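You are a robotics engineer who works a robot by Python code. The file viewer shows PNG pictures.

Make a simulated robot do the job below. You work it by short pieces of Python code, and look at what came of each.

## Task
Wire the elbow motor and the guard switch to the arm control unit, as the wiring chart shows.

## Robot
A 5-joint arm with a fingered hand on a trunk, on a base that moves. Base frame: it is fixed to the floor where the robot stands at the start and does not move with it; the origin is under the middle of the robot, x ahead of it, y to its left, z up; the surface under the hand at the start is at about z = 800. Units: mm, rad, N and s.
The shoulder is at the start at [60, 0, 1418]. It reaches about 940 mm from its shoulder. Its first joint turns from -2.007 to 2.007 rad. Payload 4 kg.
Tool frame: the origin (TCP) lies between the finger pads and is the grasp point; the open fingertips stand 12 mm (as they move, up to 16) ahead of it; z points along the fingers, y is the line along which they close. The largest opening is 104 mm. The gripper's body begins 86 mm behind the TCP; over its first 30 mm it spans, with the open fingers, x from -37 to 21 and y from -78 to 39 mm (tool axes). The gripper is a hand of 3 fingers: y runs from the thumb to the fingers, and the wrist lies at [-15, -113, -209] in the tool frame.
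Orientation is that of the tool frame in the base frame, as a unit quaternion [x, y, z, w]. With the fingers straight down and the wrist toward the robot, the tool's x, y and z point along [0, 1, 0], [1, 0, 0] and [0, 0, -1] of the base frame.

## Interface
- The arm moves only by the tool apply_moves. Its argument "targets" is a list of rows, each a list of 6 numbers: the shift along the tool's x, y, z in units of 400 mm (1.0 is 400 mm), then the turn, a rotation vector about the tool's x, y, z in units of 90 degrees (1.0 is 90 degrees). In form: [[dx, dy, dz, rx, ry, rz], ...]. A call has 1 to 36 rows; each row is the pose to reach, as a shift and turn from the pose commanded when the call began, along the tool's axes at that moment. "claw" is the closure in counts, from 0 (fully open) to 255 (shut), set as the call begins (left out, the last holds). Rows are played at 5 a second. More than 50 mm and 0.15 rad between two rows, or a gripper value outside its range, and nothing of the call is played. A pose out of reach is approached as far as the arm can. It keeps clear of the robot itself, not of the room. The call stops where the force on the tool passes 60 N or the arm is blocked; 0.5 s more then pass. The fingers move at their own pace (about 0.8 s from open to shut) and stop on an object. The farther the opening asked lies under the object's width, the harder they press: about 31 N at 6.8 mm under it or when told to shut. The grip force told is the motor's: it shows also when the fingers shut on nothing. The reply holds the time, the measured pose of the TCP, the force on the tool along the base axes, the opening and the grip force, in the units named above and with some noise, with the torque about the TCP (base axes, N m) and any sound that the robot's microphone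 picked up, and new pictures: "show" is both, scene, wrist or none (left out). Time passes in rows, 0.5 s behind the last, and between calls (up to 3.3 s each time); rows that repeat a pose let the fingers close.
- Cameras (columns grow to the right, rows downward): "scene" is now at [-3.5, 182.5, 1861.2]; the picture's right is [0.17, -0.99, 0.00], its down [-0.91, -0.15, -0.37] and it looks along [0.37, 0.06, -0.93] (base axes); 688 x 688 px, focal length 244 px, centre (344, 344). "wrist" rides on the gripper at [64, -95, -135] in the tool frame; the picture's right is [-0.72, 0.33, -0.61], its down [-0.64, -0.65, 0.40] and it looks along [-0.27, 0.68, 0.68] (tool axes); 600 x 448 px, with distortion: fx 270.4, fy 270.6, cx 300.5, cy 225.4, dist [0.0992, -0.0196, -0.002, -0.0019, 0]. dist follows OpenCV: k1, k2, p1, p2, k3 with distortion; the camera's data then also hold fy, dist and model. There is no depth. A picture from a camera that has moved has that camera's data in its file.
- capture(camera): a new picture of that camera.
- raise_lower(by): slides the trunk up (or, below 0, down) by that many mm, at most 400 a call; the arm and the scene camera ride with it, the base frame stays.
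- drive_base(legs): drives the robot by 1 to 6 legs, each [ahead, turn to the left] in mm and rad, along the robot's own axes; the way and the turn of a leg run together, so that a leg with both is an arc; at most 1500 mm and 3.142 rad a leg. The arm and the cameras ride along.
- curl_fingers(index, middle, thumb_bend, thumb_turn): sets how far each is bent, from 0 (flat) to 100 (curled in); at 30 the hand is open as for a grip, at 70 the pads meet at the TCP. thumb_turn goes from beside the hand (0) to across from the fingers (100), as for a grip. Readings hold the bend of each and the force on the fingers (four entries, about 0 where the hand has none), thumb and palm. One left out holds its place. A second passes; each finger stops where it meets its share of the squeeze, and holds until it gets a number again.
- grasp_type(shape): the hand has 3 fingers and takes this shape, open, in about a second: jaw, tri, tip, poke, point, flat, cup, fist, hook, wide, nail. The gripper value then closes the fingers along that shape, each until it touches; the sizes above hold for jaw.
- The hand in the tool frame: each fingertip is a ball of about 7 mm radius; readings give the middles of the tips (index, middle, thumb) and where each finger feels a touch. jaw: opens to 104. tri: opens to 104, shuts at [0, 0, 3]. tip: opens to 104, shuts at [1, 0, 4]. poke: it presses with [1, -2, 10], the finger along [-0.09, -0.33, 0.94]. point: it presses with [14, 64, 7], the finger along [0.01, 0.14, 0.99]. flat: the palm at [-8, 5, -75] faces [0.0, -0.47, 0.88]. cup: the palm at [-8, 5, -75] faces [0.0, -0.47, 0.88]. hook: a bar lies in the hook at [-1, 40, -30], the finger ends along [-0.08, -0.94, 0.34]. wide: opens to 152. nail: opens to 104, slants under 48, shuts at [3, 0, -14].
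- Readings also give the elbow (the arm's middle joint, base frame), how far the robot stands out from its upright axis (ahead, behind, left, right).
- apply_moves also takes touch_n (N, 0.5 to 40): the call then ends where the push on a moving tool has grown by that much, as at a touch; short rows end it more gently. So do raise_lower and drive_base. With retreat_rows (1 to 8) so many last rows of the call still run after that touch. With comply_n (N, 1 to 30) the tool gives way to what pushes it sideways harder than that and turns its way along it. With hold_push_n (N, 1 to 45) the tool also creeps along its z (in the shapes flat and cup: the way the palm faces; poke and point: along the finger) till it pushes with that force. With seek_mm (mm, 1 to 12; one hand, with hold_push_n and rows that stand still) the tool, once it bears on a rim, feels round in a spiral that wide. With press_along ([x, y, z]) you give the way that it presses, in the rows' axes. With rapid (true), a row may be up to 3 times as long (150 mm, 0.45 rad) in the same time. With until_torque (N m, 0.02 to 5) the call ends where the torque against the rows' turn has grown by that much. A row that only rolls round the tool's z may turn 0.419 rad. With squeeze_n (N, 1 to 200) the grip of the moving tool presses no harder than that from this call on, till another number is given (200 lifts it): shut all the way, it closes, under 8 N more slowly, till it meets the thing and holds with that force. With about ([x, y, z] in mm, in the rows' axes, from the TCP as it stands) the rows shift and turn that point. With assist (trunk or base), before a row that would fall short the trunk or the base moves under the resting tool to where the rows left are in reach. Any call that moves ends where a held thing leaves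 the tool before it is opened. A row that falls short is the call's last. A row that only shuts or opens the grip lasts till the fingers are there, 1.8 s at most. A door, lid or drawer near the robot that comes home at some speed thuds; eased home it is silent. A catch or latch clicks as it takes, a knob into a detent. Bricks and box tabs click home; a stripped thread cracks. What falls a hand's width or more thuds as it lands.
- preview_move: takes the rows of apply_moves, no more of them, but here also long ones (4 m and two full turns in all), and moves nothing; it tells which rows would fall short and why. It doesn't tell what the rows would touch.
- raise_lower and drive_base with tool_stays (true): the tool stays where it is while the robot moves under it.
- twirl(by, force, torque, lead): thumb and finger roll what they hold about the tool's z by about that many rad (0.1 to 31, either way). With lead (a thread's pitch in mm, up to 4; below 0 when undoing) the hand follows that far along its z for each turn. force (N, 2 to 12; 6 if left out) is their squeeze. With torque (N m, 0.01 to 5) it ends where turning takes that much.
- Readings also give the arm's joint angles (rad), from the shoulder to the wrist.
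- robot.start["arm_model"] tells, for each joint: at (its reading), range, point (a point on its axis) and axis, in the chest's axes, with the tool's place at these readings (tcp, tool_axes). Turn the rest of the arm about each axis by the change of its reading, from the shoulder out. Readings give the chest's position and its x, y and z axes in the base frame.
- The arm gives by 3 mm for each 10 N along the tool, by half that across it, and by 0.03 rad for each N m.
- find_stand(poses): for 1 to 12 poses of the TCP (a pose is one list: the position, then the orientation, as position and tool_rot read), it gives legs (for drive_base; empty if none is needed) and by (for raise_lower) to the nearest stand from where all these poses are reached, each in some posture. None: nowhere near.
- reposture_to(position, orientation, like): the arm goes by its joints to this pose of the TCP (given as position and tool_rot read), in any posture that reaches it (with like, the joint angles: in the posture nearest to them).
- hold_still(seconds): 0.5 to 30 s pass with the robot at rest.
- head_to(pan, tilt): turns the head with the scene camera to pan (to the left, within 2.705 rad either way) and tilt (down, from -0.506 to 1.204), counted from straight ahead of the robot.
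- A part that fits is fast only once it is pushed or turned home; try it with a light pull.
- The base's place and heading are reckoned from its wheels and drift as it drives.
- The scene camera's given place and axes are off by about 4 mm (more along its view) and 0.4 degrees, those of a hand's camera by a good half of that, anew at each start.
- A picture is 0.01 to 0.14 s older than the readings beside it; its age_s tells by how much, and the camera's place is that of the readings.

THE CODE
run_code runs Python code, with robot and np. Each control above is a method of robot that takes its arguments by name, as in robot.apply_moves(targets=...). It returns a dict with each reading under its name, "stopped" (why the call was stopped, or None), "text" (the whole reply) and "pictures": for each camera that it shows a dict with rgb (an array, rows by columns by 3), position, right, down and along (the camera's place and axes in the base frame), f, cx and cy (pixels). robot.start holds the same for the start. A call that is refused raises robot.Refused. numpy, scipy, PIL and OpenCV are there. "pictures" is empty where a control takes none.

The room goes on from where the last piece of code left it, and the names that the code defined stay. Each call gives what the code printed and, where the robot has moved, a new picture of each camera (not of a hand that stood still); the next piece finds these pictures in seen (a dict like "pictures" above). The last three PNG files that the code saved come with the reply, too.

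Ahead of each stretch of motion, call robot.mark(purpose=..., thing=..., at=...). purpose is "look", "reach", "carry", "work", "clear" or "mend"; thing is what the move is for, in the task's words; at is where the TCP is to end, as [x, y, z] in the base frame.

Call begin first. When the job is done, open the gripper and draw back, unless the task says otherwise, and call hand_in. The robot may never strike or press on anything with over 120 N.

Request:
begin()

```text
The code runs in /workdir/runs/start0.
time_s: 0.0
position: [344.0, 27.9, 954.9]
tool_rot: [0.685, 0.686, 0.19, 0.155]
ft_force: [0.3, -0.2, 0.3]
ft_torque: [0.01, -0.01, -0.03]
grip_width: 103.5
grip_force: 0.0
shape: jaw
bend: [30.0, 30.0, 30.0, 97.0]
finger forces: [0.0, 0.0, 0.0, 0.0, 0.1, 0.0]
fingertips: [[5.4, 57.6, 3.5], [-10.9, 59.2, 4.3], [0.0, -59.3, 1.8]]
joint angles: [-0.037, 1.684, 0.0, 2.328, 0.0, -2.011, 0.054]
elbow: [391.6, 11.9, 1344.5]
trunk travel left (down, up): [-931.0, 59.0]
robot x, y, heading: [-3.3, -2.6, 0.002]
stands out: [465.0, 286.0, 326.0, 326.0]
chest position: [-0.3, 0.5, 1418.8]
chest axes: [[1.0, 0.0, 0.0], [0.0, 1.0, -0.0001], [0.0, 0.0001, 1.0]]
head pan, tilt: [0.166, 1.189]
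at 0 s; pictures: scene, wrist
```

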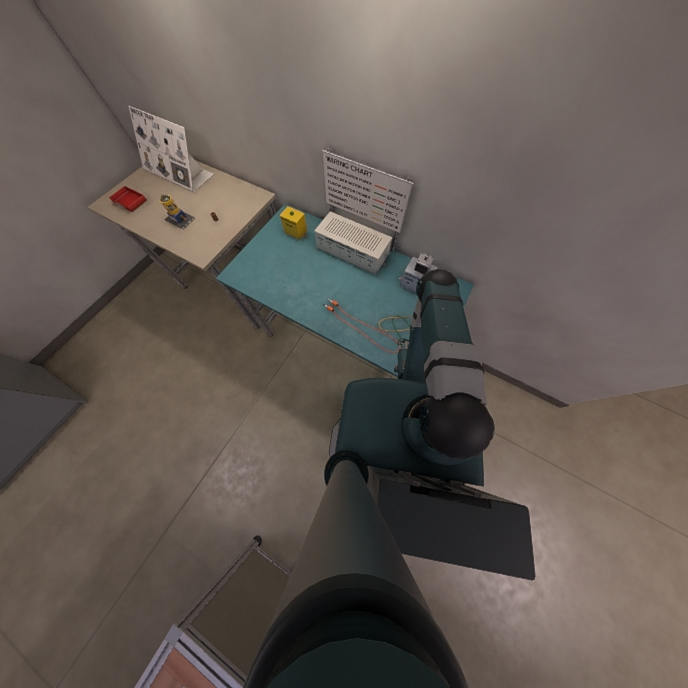

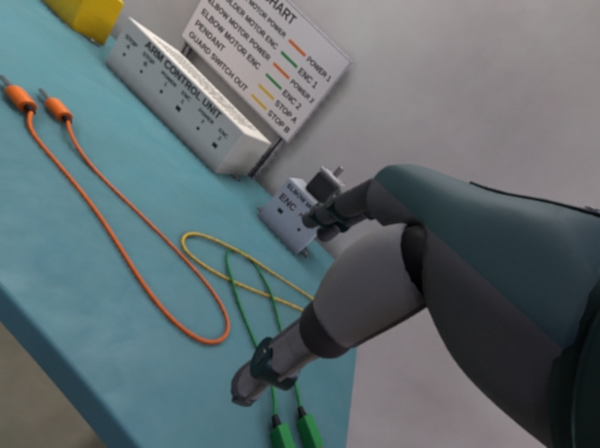

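```python
from PIL import Image
import cv2, json
s=robot.start
print(s.keys())
print(s['text'])
print(s['arm_model'])
for k,p in s['pictures'].items():
    print(k,{a:b for a,b in p.items() if a!='rgb'})
def crop(p,box,sc,name):
    im=Image.fromarray(np.asarray(p['rgb']).astype(np.uint8)).crop(box)
    im=im.resize((int(im.width*sc),int(im.height*sc)),Image.LANCZOS); im.save(name)
crop(s['pictures']['scene'],(260,130,490,390),4.5,'a.png')
crop(s['pictures']['wrist'],(0,0,400,448),2.6,'b.png')
```

```text
dict_keys(['stopped', 'text', 'time_s', 'position', 'tool_rot', 'ft_force', 'ft_torque', 'grip_width', 'grip_force', 'shape', 'bend', 'finger forces', 'fingertips', 'joint angles', 'elbow', 'trunk travel left (down, up)', 'robot x, y, heading', 'stands out', 'chest position', 'chest axes', 'head pan, tilt', 'pictures', 'arm_model'])
time_s: 0.0
position: [344.0, 27.9, 954.9]
tool_rot: [0.685, 0.686, 0.19, 0.155]
ft_force: [0.3, -0.2, 0.3]
ft_torque: [0.01, -0.01, -0.03]
grip_width: 103.5
grip_force: 0.0
shape: jaw
bend: [30.0, 30.0, 30.0, 97.0]
finger forces: [0.0, 0.0, 0.0, 0.0, 0.1, 0.0]
fingertips: [[5.4, 57.6, 3.5], [-10.9, 59.2, 4.3], [0.0, -59.3, 1.8]]
joint angles: [-0.037, 1.684, 0.0, 2.328, 0.0, -2.011, 0.054]
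elbow: [391.6, 11.9, 1344.5]
trunk travel left (down, up): [-931.0, 59.0]
robot x, y, heading: [-3.3, -2.6, 0.002]
stands out: [465.0, 286.0, 326.0, 326.0]
chest position: [-0.3, 0.5, 1418.8]
chest axes: [[1.0, 0.0, 0.0], [0.0, 1.0, -0.0001], [0.0, 0.0001, 1.0]]
head pan, tilt: [0.166, 1.189]
{'at': [-0.03735, 1.68494, 0.0, 2.32809, 0.0, -2.0101, 0.05393], 'range': [[-1.95477, 1.95477], [-0.31416, 2.70526], [0.0, 0.0], [0.03491, 2.56563], [0.0, 0.0], [-2.00713, 2.00713], [-3.00197, 3.00197]], 'point': [[60.0, -0.1, -99.9], [60.0, -0.1, 0.1], [161.0, 3.7, -11.5], [392.6, 12.3, -75.7], [329.9, 10.0, -177.4], [145.5, 3.1, -332.6], [209.0, 5.5, -361.9]], 'axis': [[0.0, 0.0001, -1.0], [-0.0373, 0.9993, 0.0001], [0.0, 0.0, 0.0], [-0.0373, 0.9993, 0.0001], [0.0, 0.0, 0.0], [-0.0373, 0.9993, 0.0001], [0.9074, 0.0339, -0.4188]], 'slides': [False, False, False, False, False, False, False], 'tcp': [344.0, 27.5, -462.4], 'tool_axes': [[-0.0147, 0.9987, 0.0491], [0.8815, -0.0103, 0.4721], [0.472, 0.0502, -0.8802]]}
scene {'position': array([  -3.5,  182.5, 1861.2]), 'right': array([ 1.658e-01, -9.862e-01,  1.000e-04]), 'down': array([-0.9149, -0.1538, -0.3732]), 'along': array([ 0.3681,  0.0618, -0.9277]), 'f': 244.5, 'cx': 344.0, 'cy': 344.0, 'age_s': 0.036}
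wrist {'position': array([ 195.3,   86. , 1033.5]), 'right': array([ 0.0099, -0.7528,  0.6581]), 'down': array([-0.3744, -0.613 , -0.6957]), 'along': array([ 0.9272, -0.2396, -0.288 ]), 'f': 270.4, 'cx': 300.5, 'cy': 225.4, 'fy': 270.6, 'dist': array([ 0.0992, -0.0196, -0.002 , -0.0019,  0.    ]), 'model': 'radial', 'age_s': 0.038}
at 0 s; pictures: a.png, b.png
```

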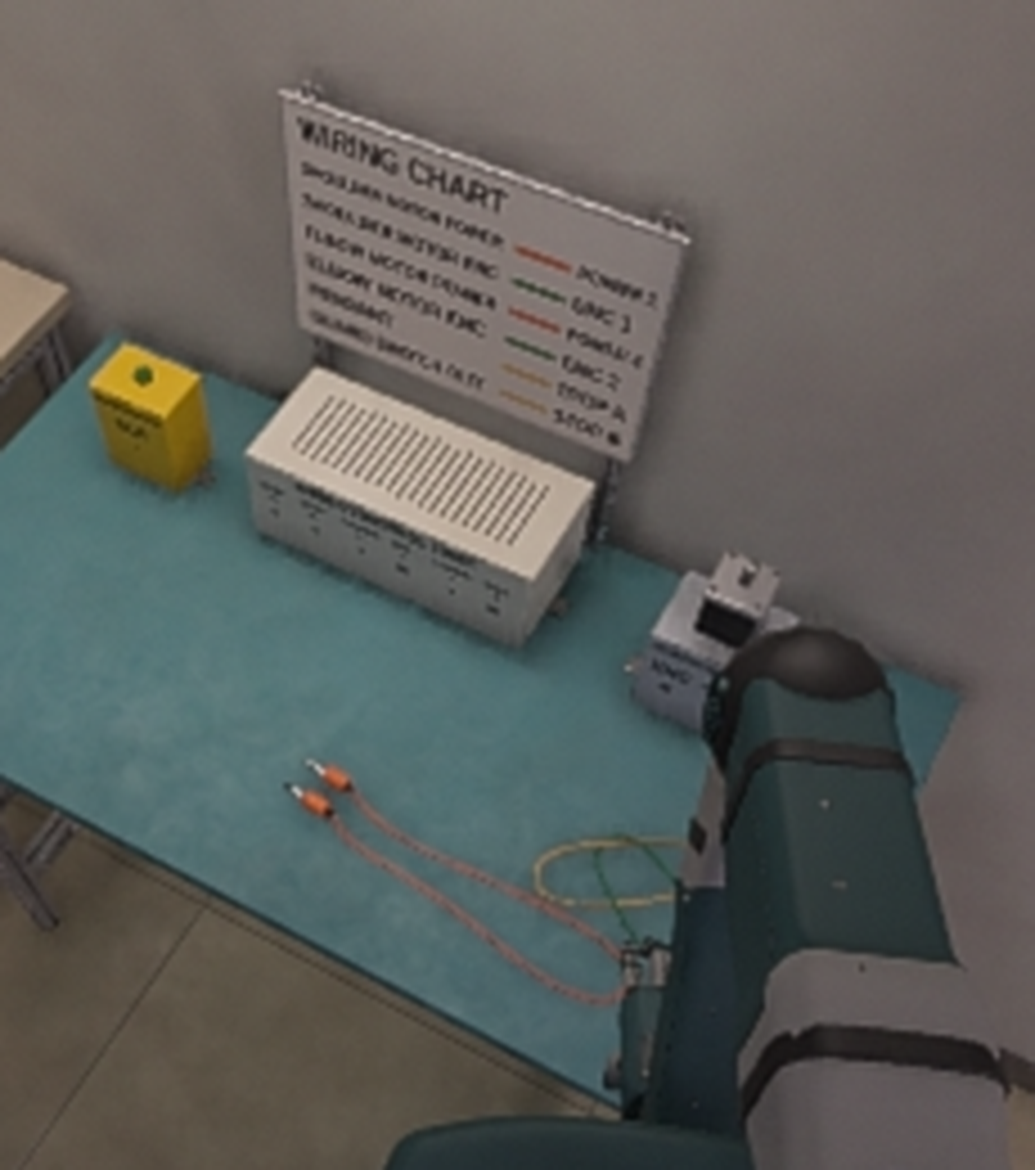

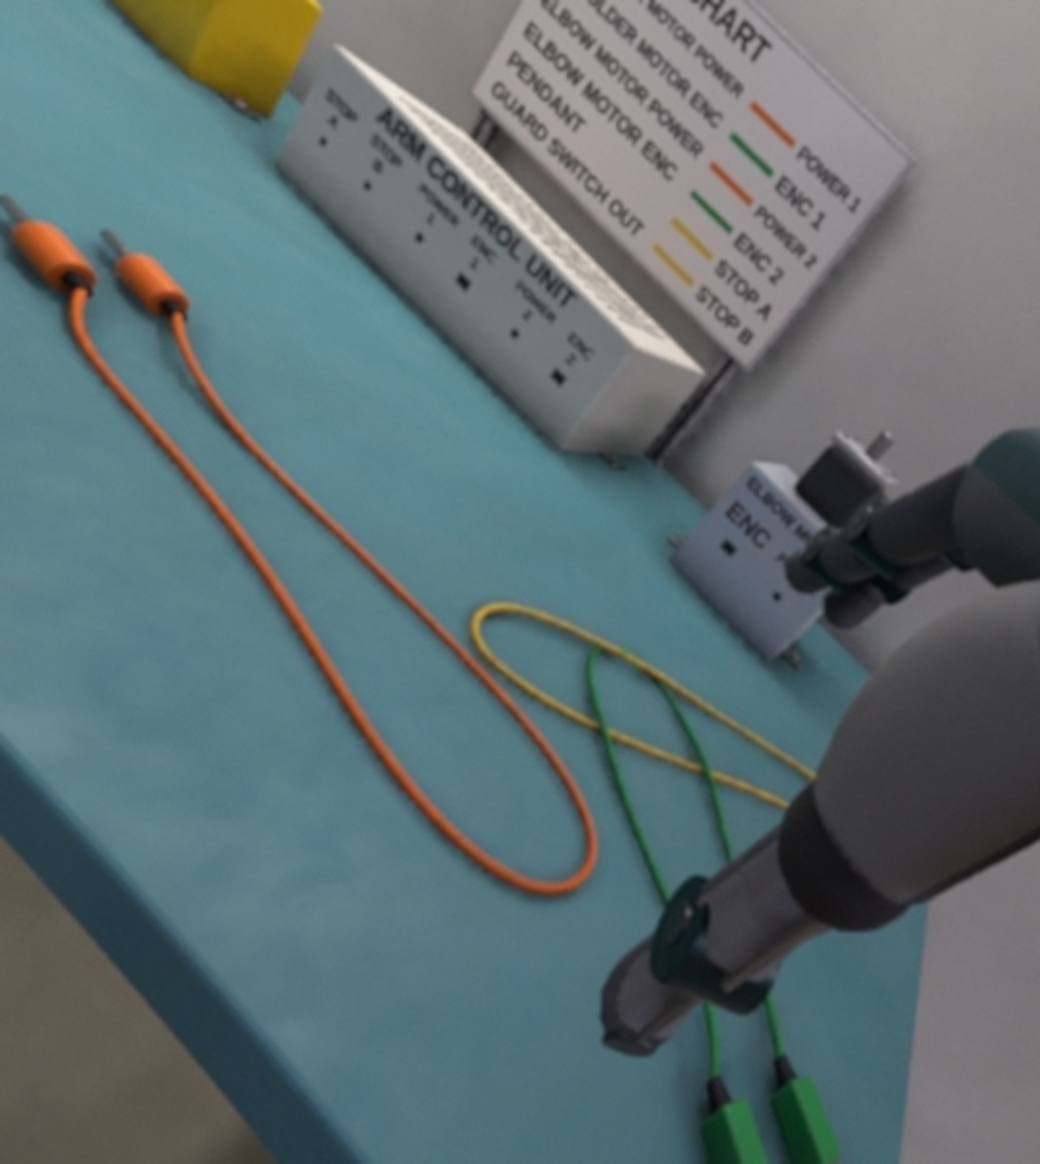

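```python
from scipy.spatial.transform import Rotation as Rot
from scipy.optimize import least_squares
from PIL import ImageDraw
np.set_printoptions(precision=3,suppress=True,linewidth=160)
def camR(p): 
    M=np.array([p['right'],p['down'],p['along']],float)
    U,_,Vt=np.linalg.svd(M); return U@Vt
def camK(p): return np.array([[p['f'],0,p['cx']],[0,p.get('fy',p['f']),p['cy']],[0,0,1.]])
def camD(p): return np.array(p.get('dist',np.zeros(5)),float)
def proj(p,X):
    X=np.atleast_2d(np.asarray(X,float)); c=(X-p['position'])@camR(p).T
    z=np.maximum(c[:,2],1e-3); x=c[:,0]/z; y=c[:,1]/z; k1,k2,p1,p2,k3=camD(p); r2=np.minimum(x*x+y*y,3.0)
    d=1+k1*r2+k2*r2*r2
    xd=x*d+2*p1*x*y+p2*(r2+2*x*x); yd=y*d+p1*(r2+2*y*y)+2*p2*x*y
    K=camK(p); return np.stack([K[0,0]*xd+K[0,2],K[1,1]*yd+K[1,2]],1)
def ray(p,uv):
    n=cv2.undistortPointsIter(np.array([[uv]],float),camK(p),camD(p),None,None,(3,100,1e-9))[0,0]
    d=camR(p).T@np.array([n[0],n[1],1]); return d/np.linalg.norm(d)
def onz(p,uv,z):
    d=ray(p,uv); o=np.array(p['position'],float); return o+d*(z-o[2])/d[2]
def onplane(p,uv,P0,n):
    d=ray(p,uv); o=np.array(p['position'],float); return o+d*np.dot(P0-o,n)/np.dot(d,n)
def tri(obs):
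    A=np.zeros((3,3)); b=np.zeros(3)
    for p,uv in obs:
        d=ray(p,uv); M=np.eye(3)-np.outer(d,d); A+=M; b+=M@p['position']
    X=np.linalg.solve(A,b); return X,[np.round(proj(p,X)[0]-uv,1) for p,uv in obs]
def rect(p,O,U,V,ur,vr,sc,name=None,grid=50):
    us=np.arange(ur[0],ur[1],1/sc); vs=np.arange(vr[1],vr[0],-1/sc)
    uu,vv=np.meshgrid(us,vs); X=np.array(O,float)+uu.reshape(-1,1)*np.array(U,float)+vv.reshape(-1,1)*np.array(V,float)
    q=proj(p,X).astype(np.float32).reshape(*uu.shape,2)
    im=cv2.remap(np.asarray(p['rgb']).astype(np.uint8),q[...,0],q[...,1],cv2.INTER_CUBIC)
    I=Image.fromarray(im); d=ImageDraw.Draw(I,'RGBA')
    if grid:
        for u in np.arange(np.ceil(ur[0]/grid)*grid,ur[1],grid):
            d.line([((u-ur[0])*sc,0),((u-ur[0])*sc,I.height)],fill=(255,255,255,70)); d.text(((u-ur[0])*sc+2,2),'%g'%u,fill=(255,255,0,255))
        for v in np.arange(np.ceil(vr[0]/grid)*grid,vr[1],grid):
            d.line([(0,(vr[1]-v)*sc),(I.width,(vr[1]-v)*sc)],fill=(255,255,255,70)); d.text((2,(vr[1]-v)*sc+2),'%g'%v,fill=(255,255,0,255))
    if name: I.save(name)
    return I
def zoom(p,box,sc,name=None,pts=None,step=10,gain=1.0):
    a=np.clip(np.asarray(p['rgb']).astype(float)*gain,0,255).astype(np.uint8)
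    I=Image.fromarray(a).crop(box); I=I.resize((int(I.width*sc),int(I.height*sc)),Image.BICUBIC); d=ImageDraw.Draw(I,'RGBA')
    f=lambda u,v:((u-box[0]+.5)*sc,(v-box[1]+.5)*sc)
    for u in range(int(np.ceil(box[0]/step)*step),box[2],step):
        x,_=f(u,0); d.line([(x,0),(x,8)],fill=(255,255,0,255)); d.text((x+2,8),str(u),fill=(255,255,0,255))
    for v in range(int(np.ceil(box[1]/step)*step),box[3],step):
        _,y=f(0,v); d.line([(0,y),(8,y)],fill=(255,255,0,255)); d.text((10,y-5),str(v),fill=(255,255,0,255))
    if pts is not None:
        for u,v in pts:
            x,y=f(u,v); d.ellipse([x-2,y-2,x+2,y+2],outline=(255,0,255,255))
    if name: I.save(name)
    return I
S0=s['pictures']['scene']; W0=s['pictures']['wrist']
rect(S0,[0,0,800],[0,-1,0],[1,0,0],(-900,400),(100,1100),0.9,'a.png',100)
rect(W0,[0,0,800],[0,-1,0],[1,0,0],(-900,400),(100,1100),0.9,'b.png',100)
```

```text
at 0 s; pictures: a.png, b.png
```

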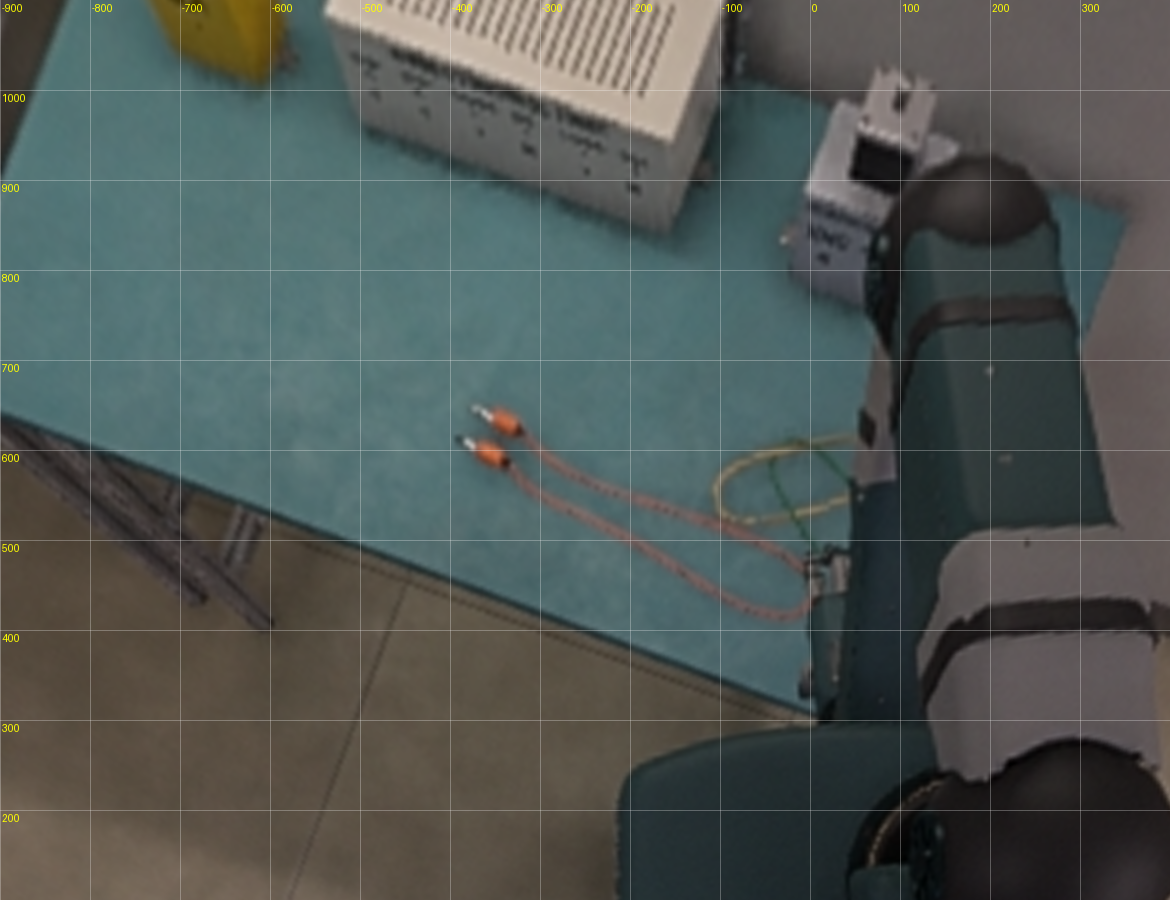

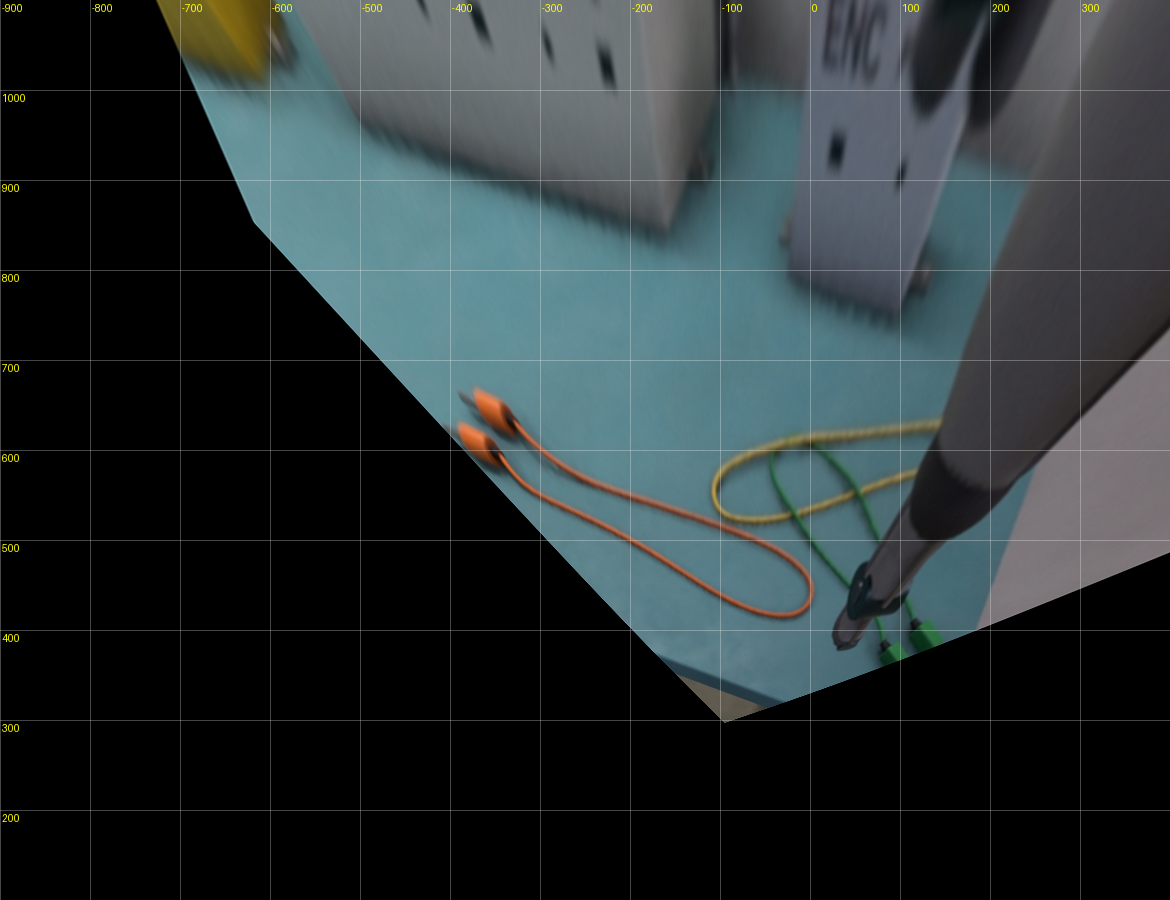

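```python
rect(S0,[0,0,0],[0,-1,0],[1,0,0],(-2400,1200),(-1400,1800),0.3,'a.png',200)
zoom(S0,(200,260,560,600),3,'b.png',step=20,gain=1.8)
zoom(W0,(170,210,340,448),5,'c.png',gain=1.3)
```

```text
at 0 s; pictures: a.png, b.png, c.png
```

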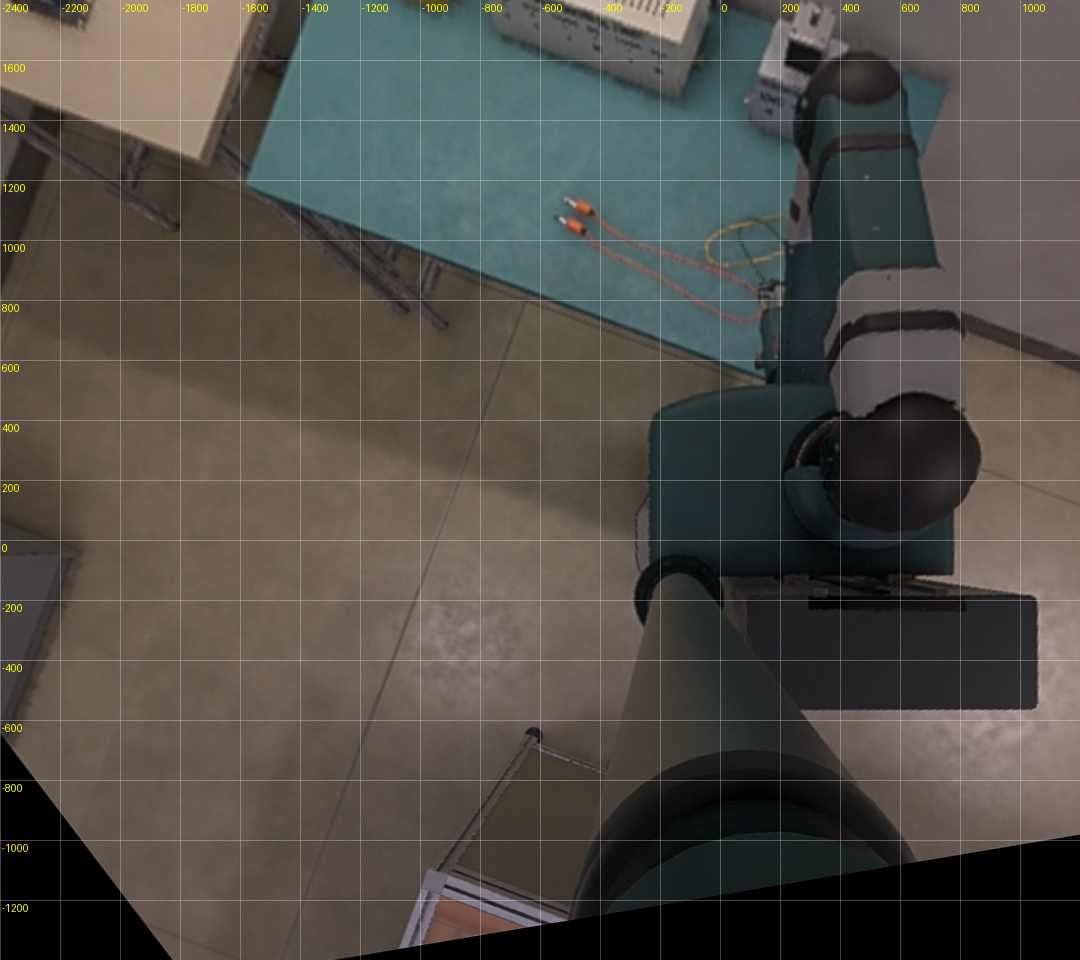

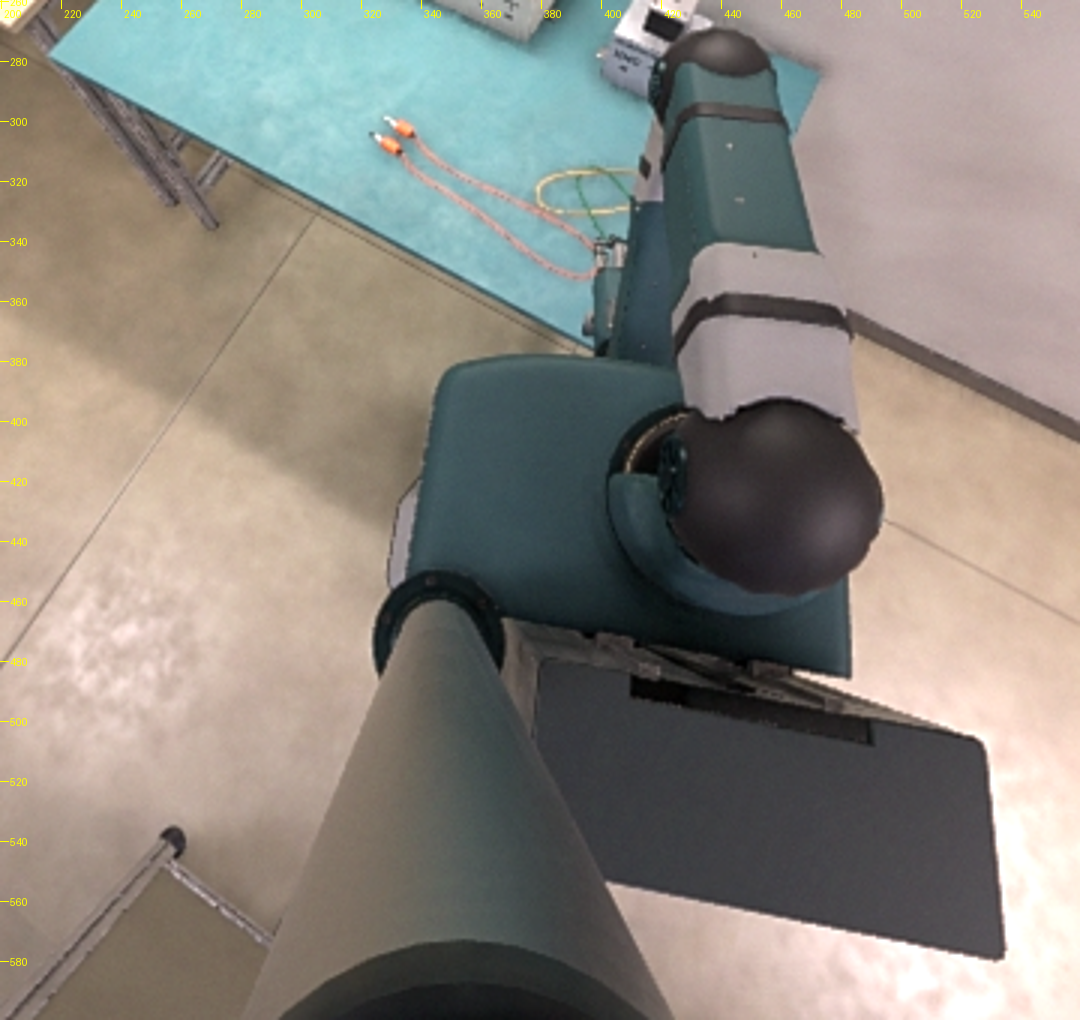

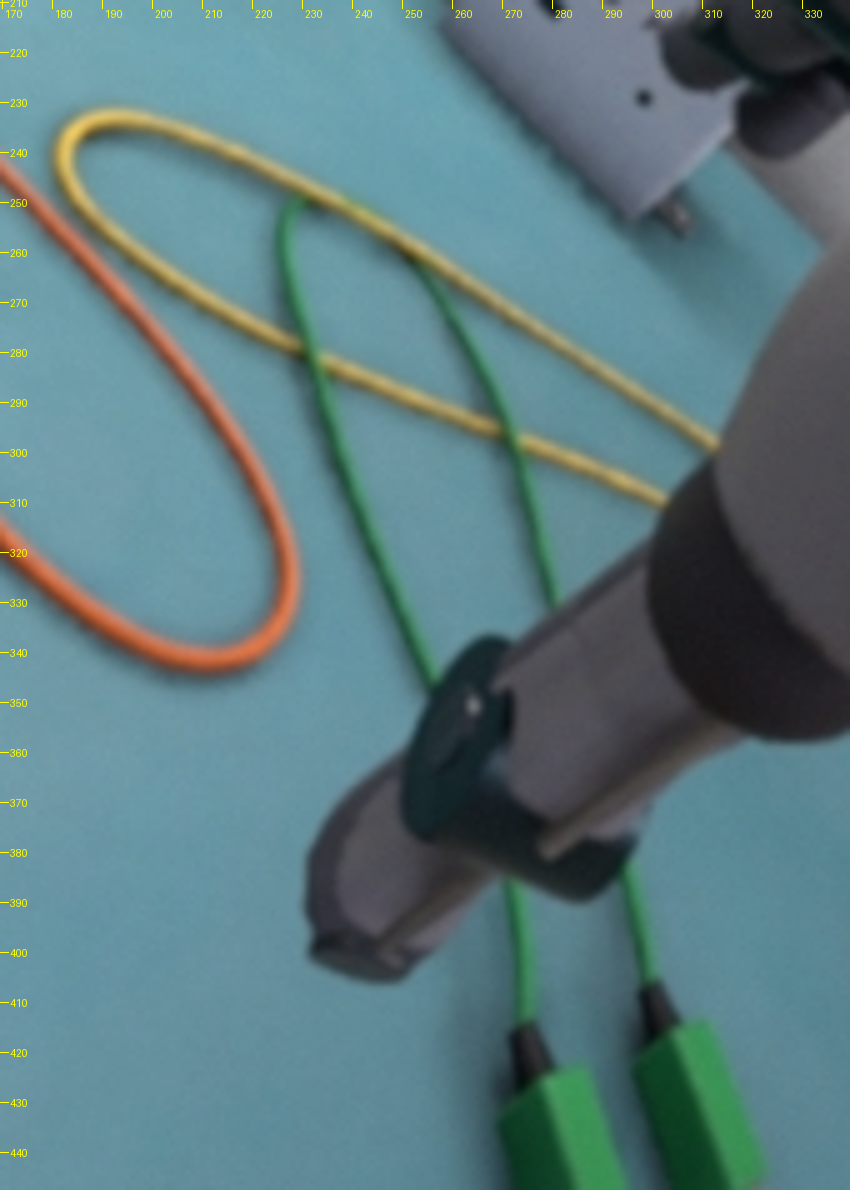

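```python
def avgcap(cam,n=6):
    ps=[robot.capture(camera=cam)['pictures'][cam] for _ in range(n)]
    p=dict(ps[0]); p['rgb']=np.mean([np.asarray(q['rgb'],float) for q in ps],0)
    for k in ['position','right','down','along']: p[k]=np.mean([q[k] for q in ps],0)
    return p,ps
S0a,ps=avgcap('scene',4); print([q['position'] for q in ps])
W0a,ps=avgcap('wrist',4); print([q['position'] for q in ps],[q['along'] for q in ps])
zoom(S0a,(270,200,440,320),7,'a.png',gain=1.3)
zoom(W0a,(90,10,330,260),4.5,'b.png',gain=1.3)
zoom(W0a,(0,60,90,140),10,'c.png',gain=1.2)
```

```text
[array([  -3.5,  182.5, 1861.2]), array([  -3.5,  182.5, 1861.2]), array([  -3.5,  182.5, 1861.2]), array([  -3.5,  182.5, 1861.2])]
[array([ 195.3,   86. , 1033.5]), array([ 195.3,   86. , 1033.5]), array([ 195.3,   86. , 1033.5]), array([ 195.3,   86. , 1033.5])] [array([ 0.927, -0.24 , -0.288]), array([ 0.927, -0.24 , -0.288]), array([ 0.927, -0.24 , -0.288]), array([ 0.927, -0.24 , -0.288])]
at 0 s; pictures: a.png, b.png, c.png
```

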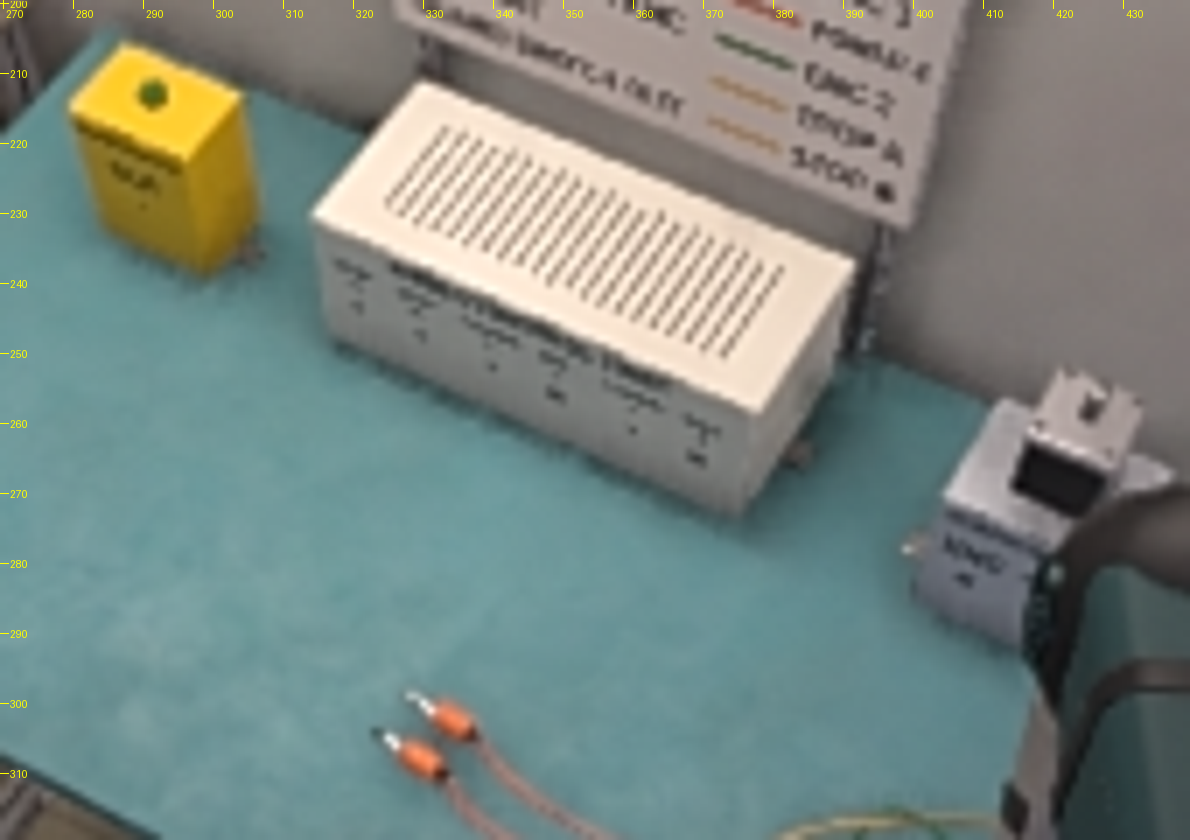

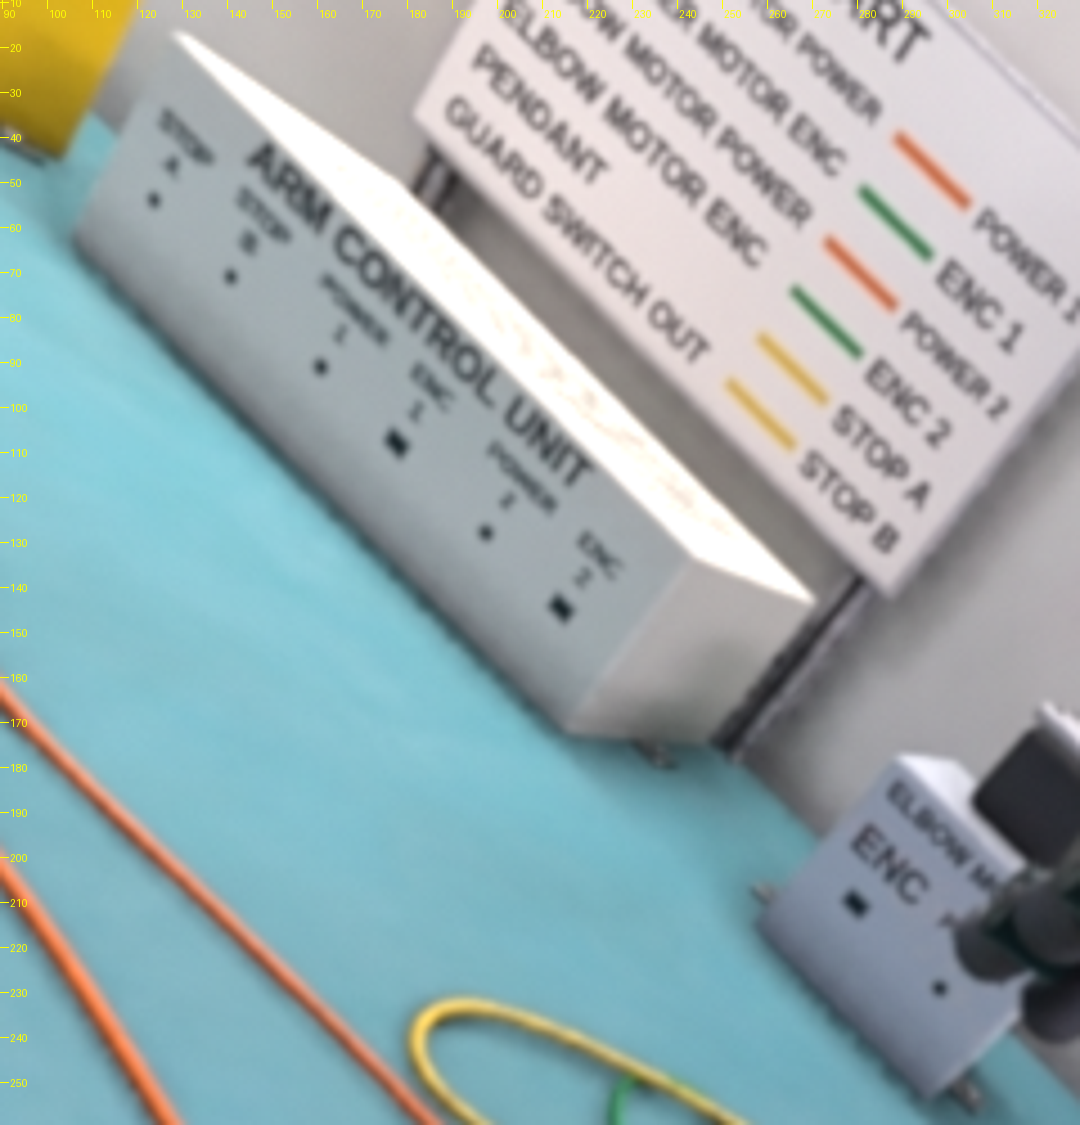

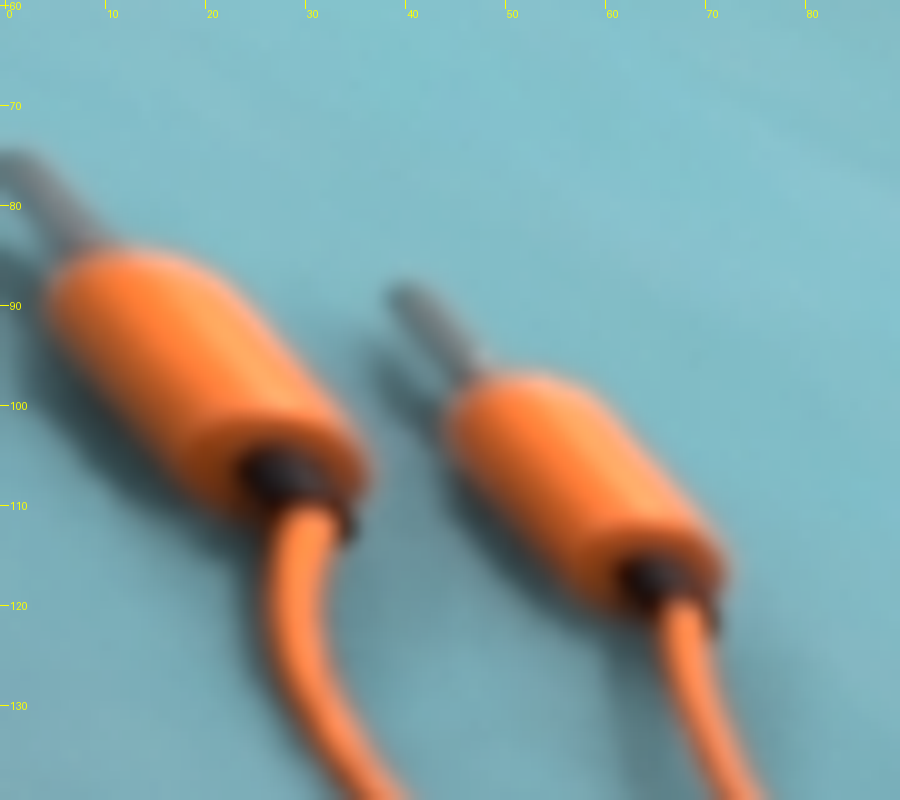

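```python
def zs(x,y,box,sc): return (box[0]+x/sc-.5,box[1]+y/sc-.5)
A=lambda x,y:zs(x,y,(270,200),7); B=lambda x,y:zs(x,y,(90,10),4.5); C=lambda x,y:zs(x,y,(0,60),10)
prs={'stopA':(A(358,306),B(153,201)),'stopB':(A(421,335),B(231,276)),'pow1':(A(493,367),B(320,368)),'enc1':(A(556,395),B(397,443)),'pow2':(A(634,430),B(486,532)),'enc2':(A(697,458),B(561,609)),
'menc':(A(964,580),B(855,905)),'uTL':(A(312,216),B(175,31)),'uTR':(A(757,413),B(694,555)),'uTRb':(A(855,263),B(815,602)),'uBR':(A(738,516),B(566,734)),'mTL':(A(944,496),B(897,755)),
'o1tip':(A(408,694),C(400,292)),'o1rear':(A(470,731),C(645,568)),'o2tip':(A(376,733),C(10,160)),'o2rear':(A(440,771),C(272,468))}
P0={}
for k,(a,b) in prs.items():
    X,r=tri([(S0a,a),(W0a,b)]); P0[k]=X; print(k,X,r)
for uv in [(217,279),(395,376)]: print(onz(S0a,uv,800))
d=P0['stopA']-P0['enc2']; print(np.degrees(np.arctan2(-d[0],d[1])))
# arm model
am=s['arm_model']; JI=[0,1,3,5,6]
q0=np.array(am['at'])[JI]; pts=np.array(am['point'])[JI]; axs=np.array(am['axis'])[JI]; axs/=np.linalg.norm(axs,axis=1)[:,None]
qlo=np.array(am['range'])[JI,0]; qhi=np.array(am['range'])[JI,1]
Rt0=Rot.from_matrix(np.array(am['tool_axes']).T).as_matrix(); pt0=np.array(am['tcp'])
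def fk(q,full=False):
    R=np.eye(3); t=np.zeros(3); js=[]
    for i in range(5):
        js.append(R@pts[i]+t)
        Ri=Rot.from_rotvec(axs[i]*(q[i]-q0[i])).as_matrix()
        t=t+R@(pts[i]-Ri@pts[i]); R=R@Ri
    return (R@pt0+t,R@Rt0,js) if full else (R@pt0+t,R@Rt0)
a_t=Rt0.T@axs[4]; w_t=Rt0.T@(pts[3]-pt0); print(a_t,w_t)
print(np.linalg.norm(pts[2]-pts[1]),np.linalg.norm(pts[3]-pts[2]))
print(fk(np.array(s['joint angles'])[JI])[0]+s['chest position'],s['position'])
```

```text
stopA [948.926 470.181 849.774] [array([-0.2,  0.1]), array([0.6, 0.3])]
stopB [927.081 417.193 851.771] [array([-0.2,  0.1]), array([0.7, 0.4])]
pow1 [907.781 358.388 849.888] [array([-0.2,  0.1]), array([0.6, 0.3])]
enc1 [889.044 307.297 850.585] [array([-0.2,  0. ]), array([0.4, 0.2])]
pow2 [865.789 246.058 851.121] [array([-0.3,  0.1]), array([0.7, 0.4])]
enc2 [850.181 196.11  849.243] [array([-0.1,  0. ]), array([0.2, 0.1])]
menc [775.544  -4.75  849.03 ] [array([-0., -0.]), array([0.1, 0.1])]
uTL [961.799 500.208 918.964] [array([-0.1,  0. ]), array([0.3, 0.2])]
uTR [837.622 159.518 917.604] [array([-0.2,  0. ]), array([0.3, 0.2])]
uTRb [983.071 105.371 918.899] [array([-0.1,  0. ]), array([0.2, 0.1])]
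uBR [842.851 158.658 800.332] [array([ 0., -0.]), array([-0., -0.])]
mTL [788.222  26.528 918.285] [array([-0.1, -0. ]), array([0.2, 0.1])]
o1tip [639.8   374.276 810.726] [array([-0.3,  0.2]), array([1.8, 0.6])]
o1rear [618.149 325.229 809.409] [array([-0.3,  0.1]), array([1.5, 0.4])]
o2tip [604.193 389.936 811.665] [array([-0.2,  0.2]), array([1.6, 0.5])]
o2rear [582.002 340.184 810.357] [array([-0.3,  0.2]), array([2. , 0.5])]
[669.165 970.085 800.   ]
[303.939   4.241 800.   ]
-19.813717923975176
[-0.     0.602  0.799] [ -15.083 -113.446 -209.161]
341.3534238879112 356.5678897489229
[344.296  27.925 956.844] [344.0, 27.9, 954.9]
at 0 s; pictures: none, as the robot has not moved
```

```python
H=np.radians(-20.4); Dv=np.array([np.cos(H),np.sin(H),0]); Lv=np.array([-np.sin(H),np.cos(H),0]); Zv=np.array([0,0,1.]); TT=np.array([Dv,Lv,Zv])
def T(X): return np.asarray(X,float)@TT.T
def Bf(X): return np.asarray(X,float)@TT
for k in P0: print(k,T(P0[k]))
def brief(r):
    for k in ['stopped','time_s','position','tool_rot','ft_force','ft_torque','grip_width','grip_force','finger forces','joint angles','robot x, y, heading','chest position','chest axes','stands out']: print(k,':',r.get(k))
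robot.mark(purpose='reach',thing='yellow lead',at=[570,-190,815])
r=robot.drive_base(legs=[[0,1.075],[160,0]]); print(r['text'])
r=robot.head_to(pan=-1.55,tilt=1.1); st=r
S1=r['pictures']['scene']
rect(S1,[0,0,808],-Lv,Dv,(-1000,200),(200,1000),1.0,'a.png',100)
```

```text
stopA [725.52  771.461 849.774]
stopB [723.514 714.182 851.771]
pow1 [725.923 652.338 849.888]
enc1 [726.17  597.92  850.585]
pow2 [725.72  532.416 851.121]
enc2 [728.5   480.16  849.243]
menc [728.559 265.881 849.03 ]
uTL [727.118 804.092 918.964]
uTR [729.485 441.485 917.604]
uTRb [884.686 441.434 918.899]
uBR [734.685 442.502 800.332]
mTL [729.539 299.617 918.285]
o1tip [469.211 573.818 810.726]
o1rear [466.014 520.301 809.409]
o2tip [430.379 576.085 811.665]
o2rear [426.922 521.718 810.357]
time_s: 6.0
position: [155.4, 355.8, 955.7]
tool_rot: [0.231, 0.942, 0.243, 0.033]
ft_force: [0.9, 0.7, 0.1]
ft_torque: [0.03, 0.02, 0.01]
grip_width: 103.5
grip_force: 0.0
shape: jaw
bend: [30.0, 30.0, 30.0, 97.0]
finger forces: [0.0, 0.0, 0.0, 0.0, 0.0, 0.0]
fingertips: [[5.4, 57.6, 3.5], [-10.9, 59.2, 4.3], [0.0, -59.3, 1.8]]
joint angles: [-0.038, 1.684, 0.0, 2.327, 0.0, -2.009, 0.054]
elbow: [192.9, 388.8, 1341.2]
trunk travel left (down, up): [-931.0, 59.0]
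robot x, y, heading: [19.7, 33.3, 1.084]
stands out: [465.0, 286.0, 326.0, 326.0]
chest position: [19.6, 36.9, 1417.7]
chest axes: [[0.4682, 0.8836, 0.0], [-0.8836, 0.4682, -0.0001], [-0.0001, 0.0001, 1.0]]
head pan, tilt: [0.166, 1.189]
stops so far: 1
stopped in leg 2: the robot was blocked (the scanner: something stands in the base's way); the commanded pose is now the measured one
at 8 s; pictures: scene, wrist, a.png
```

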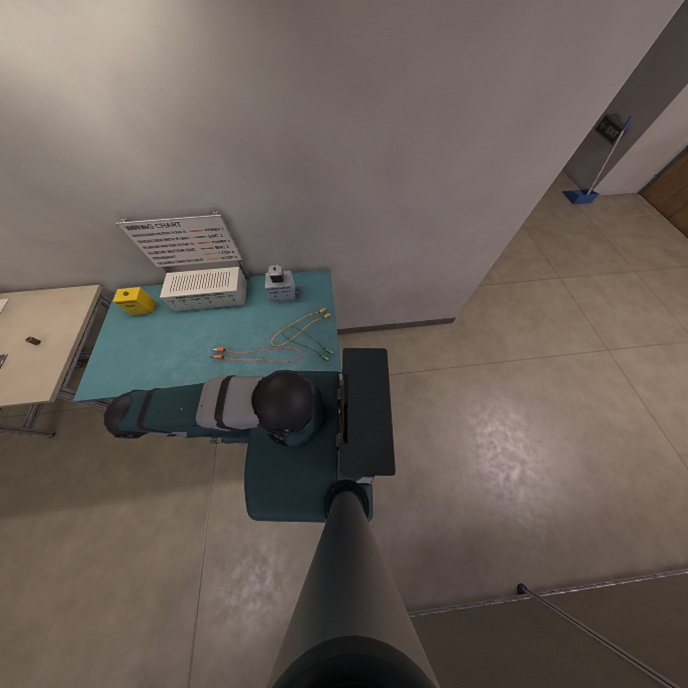

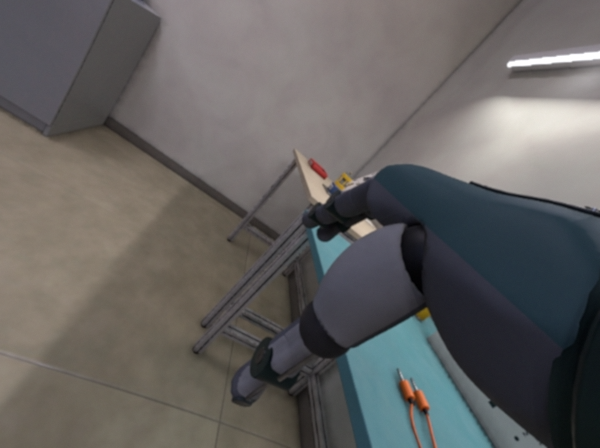

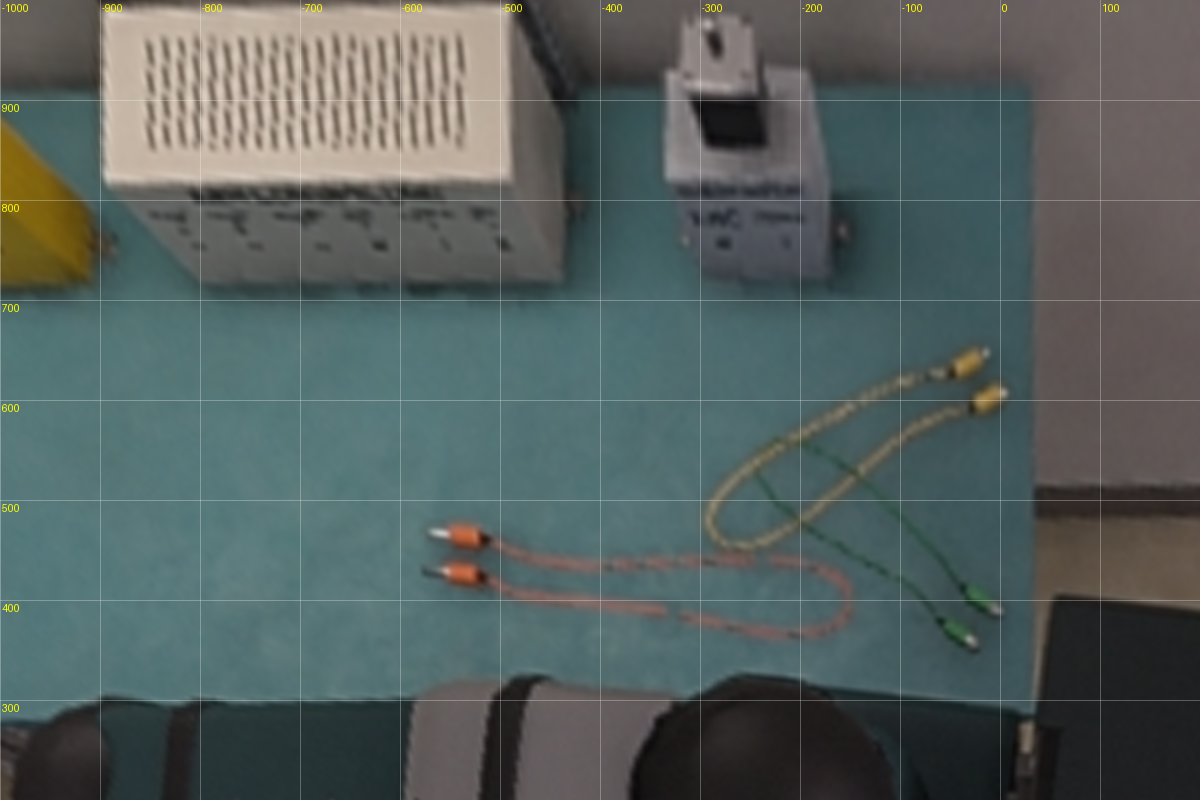

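```python
S1a,_=avgcap('scene',5); W1a,_=avgcap('wrist',3)
zoom(W1a,(170,200,370,448),4.5,'a.png',gain=1.5)
zoom(S1a,(260,290,350,375),12,'b.png',gain=1.4)
zoom(S1a,(0,300,400,560),3,'c.png',gain=1.8,step=20)
print(T(onz(S0a,(271.5,335),0)),T(onz(S0a,(257,327),0)),T(onz(S0a,(217,279),800)))
print(T(onz(W1a,(195,350),0)),T(onz(W1a,(203,324),0)))
```

```text
[ 350.637 1106.952    0.   ] [ 349.484 1256.967    0.   ] [ 289.051 1142.496  800.   ]
[ 342.657 1123.486    0.   ] [ 342.085 1266.871    0.   ]
at 8 s; pictures: a.png, b.png, c.png
```

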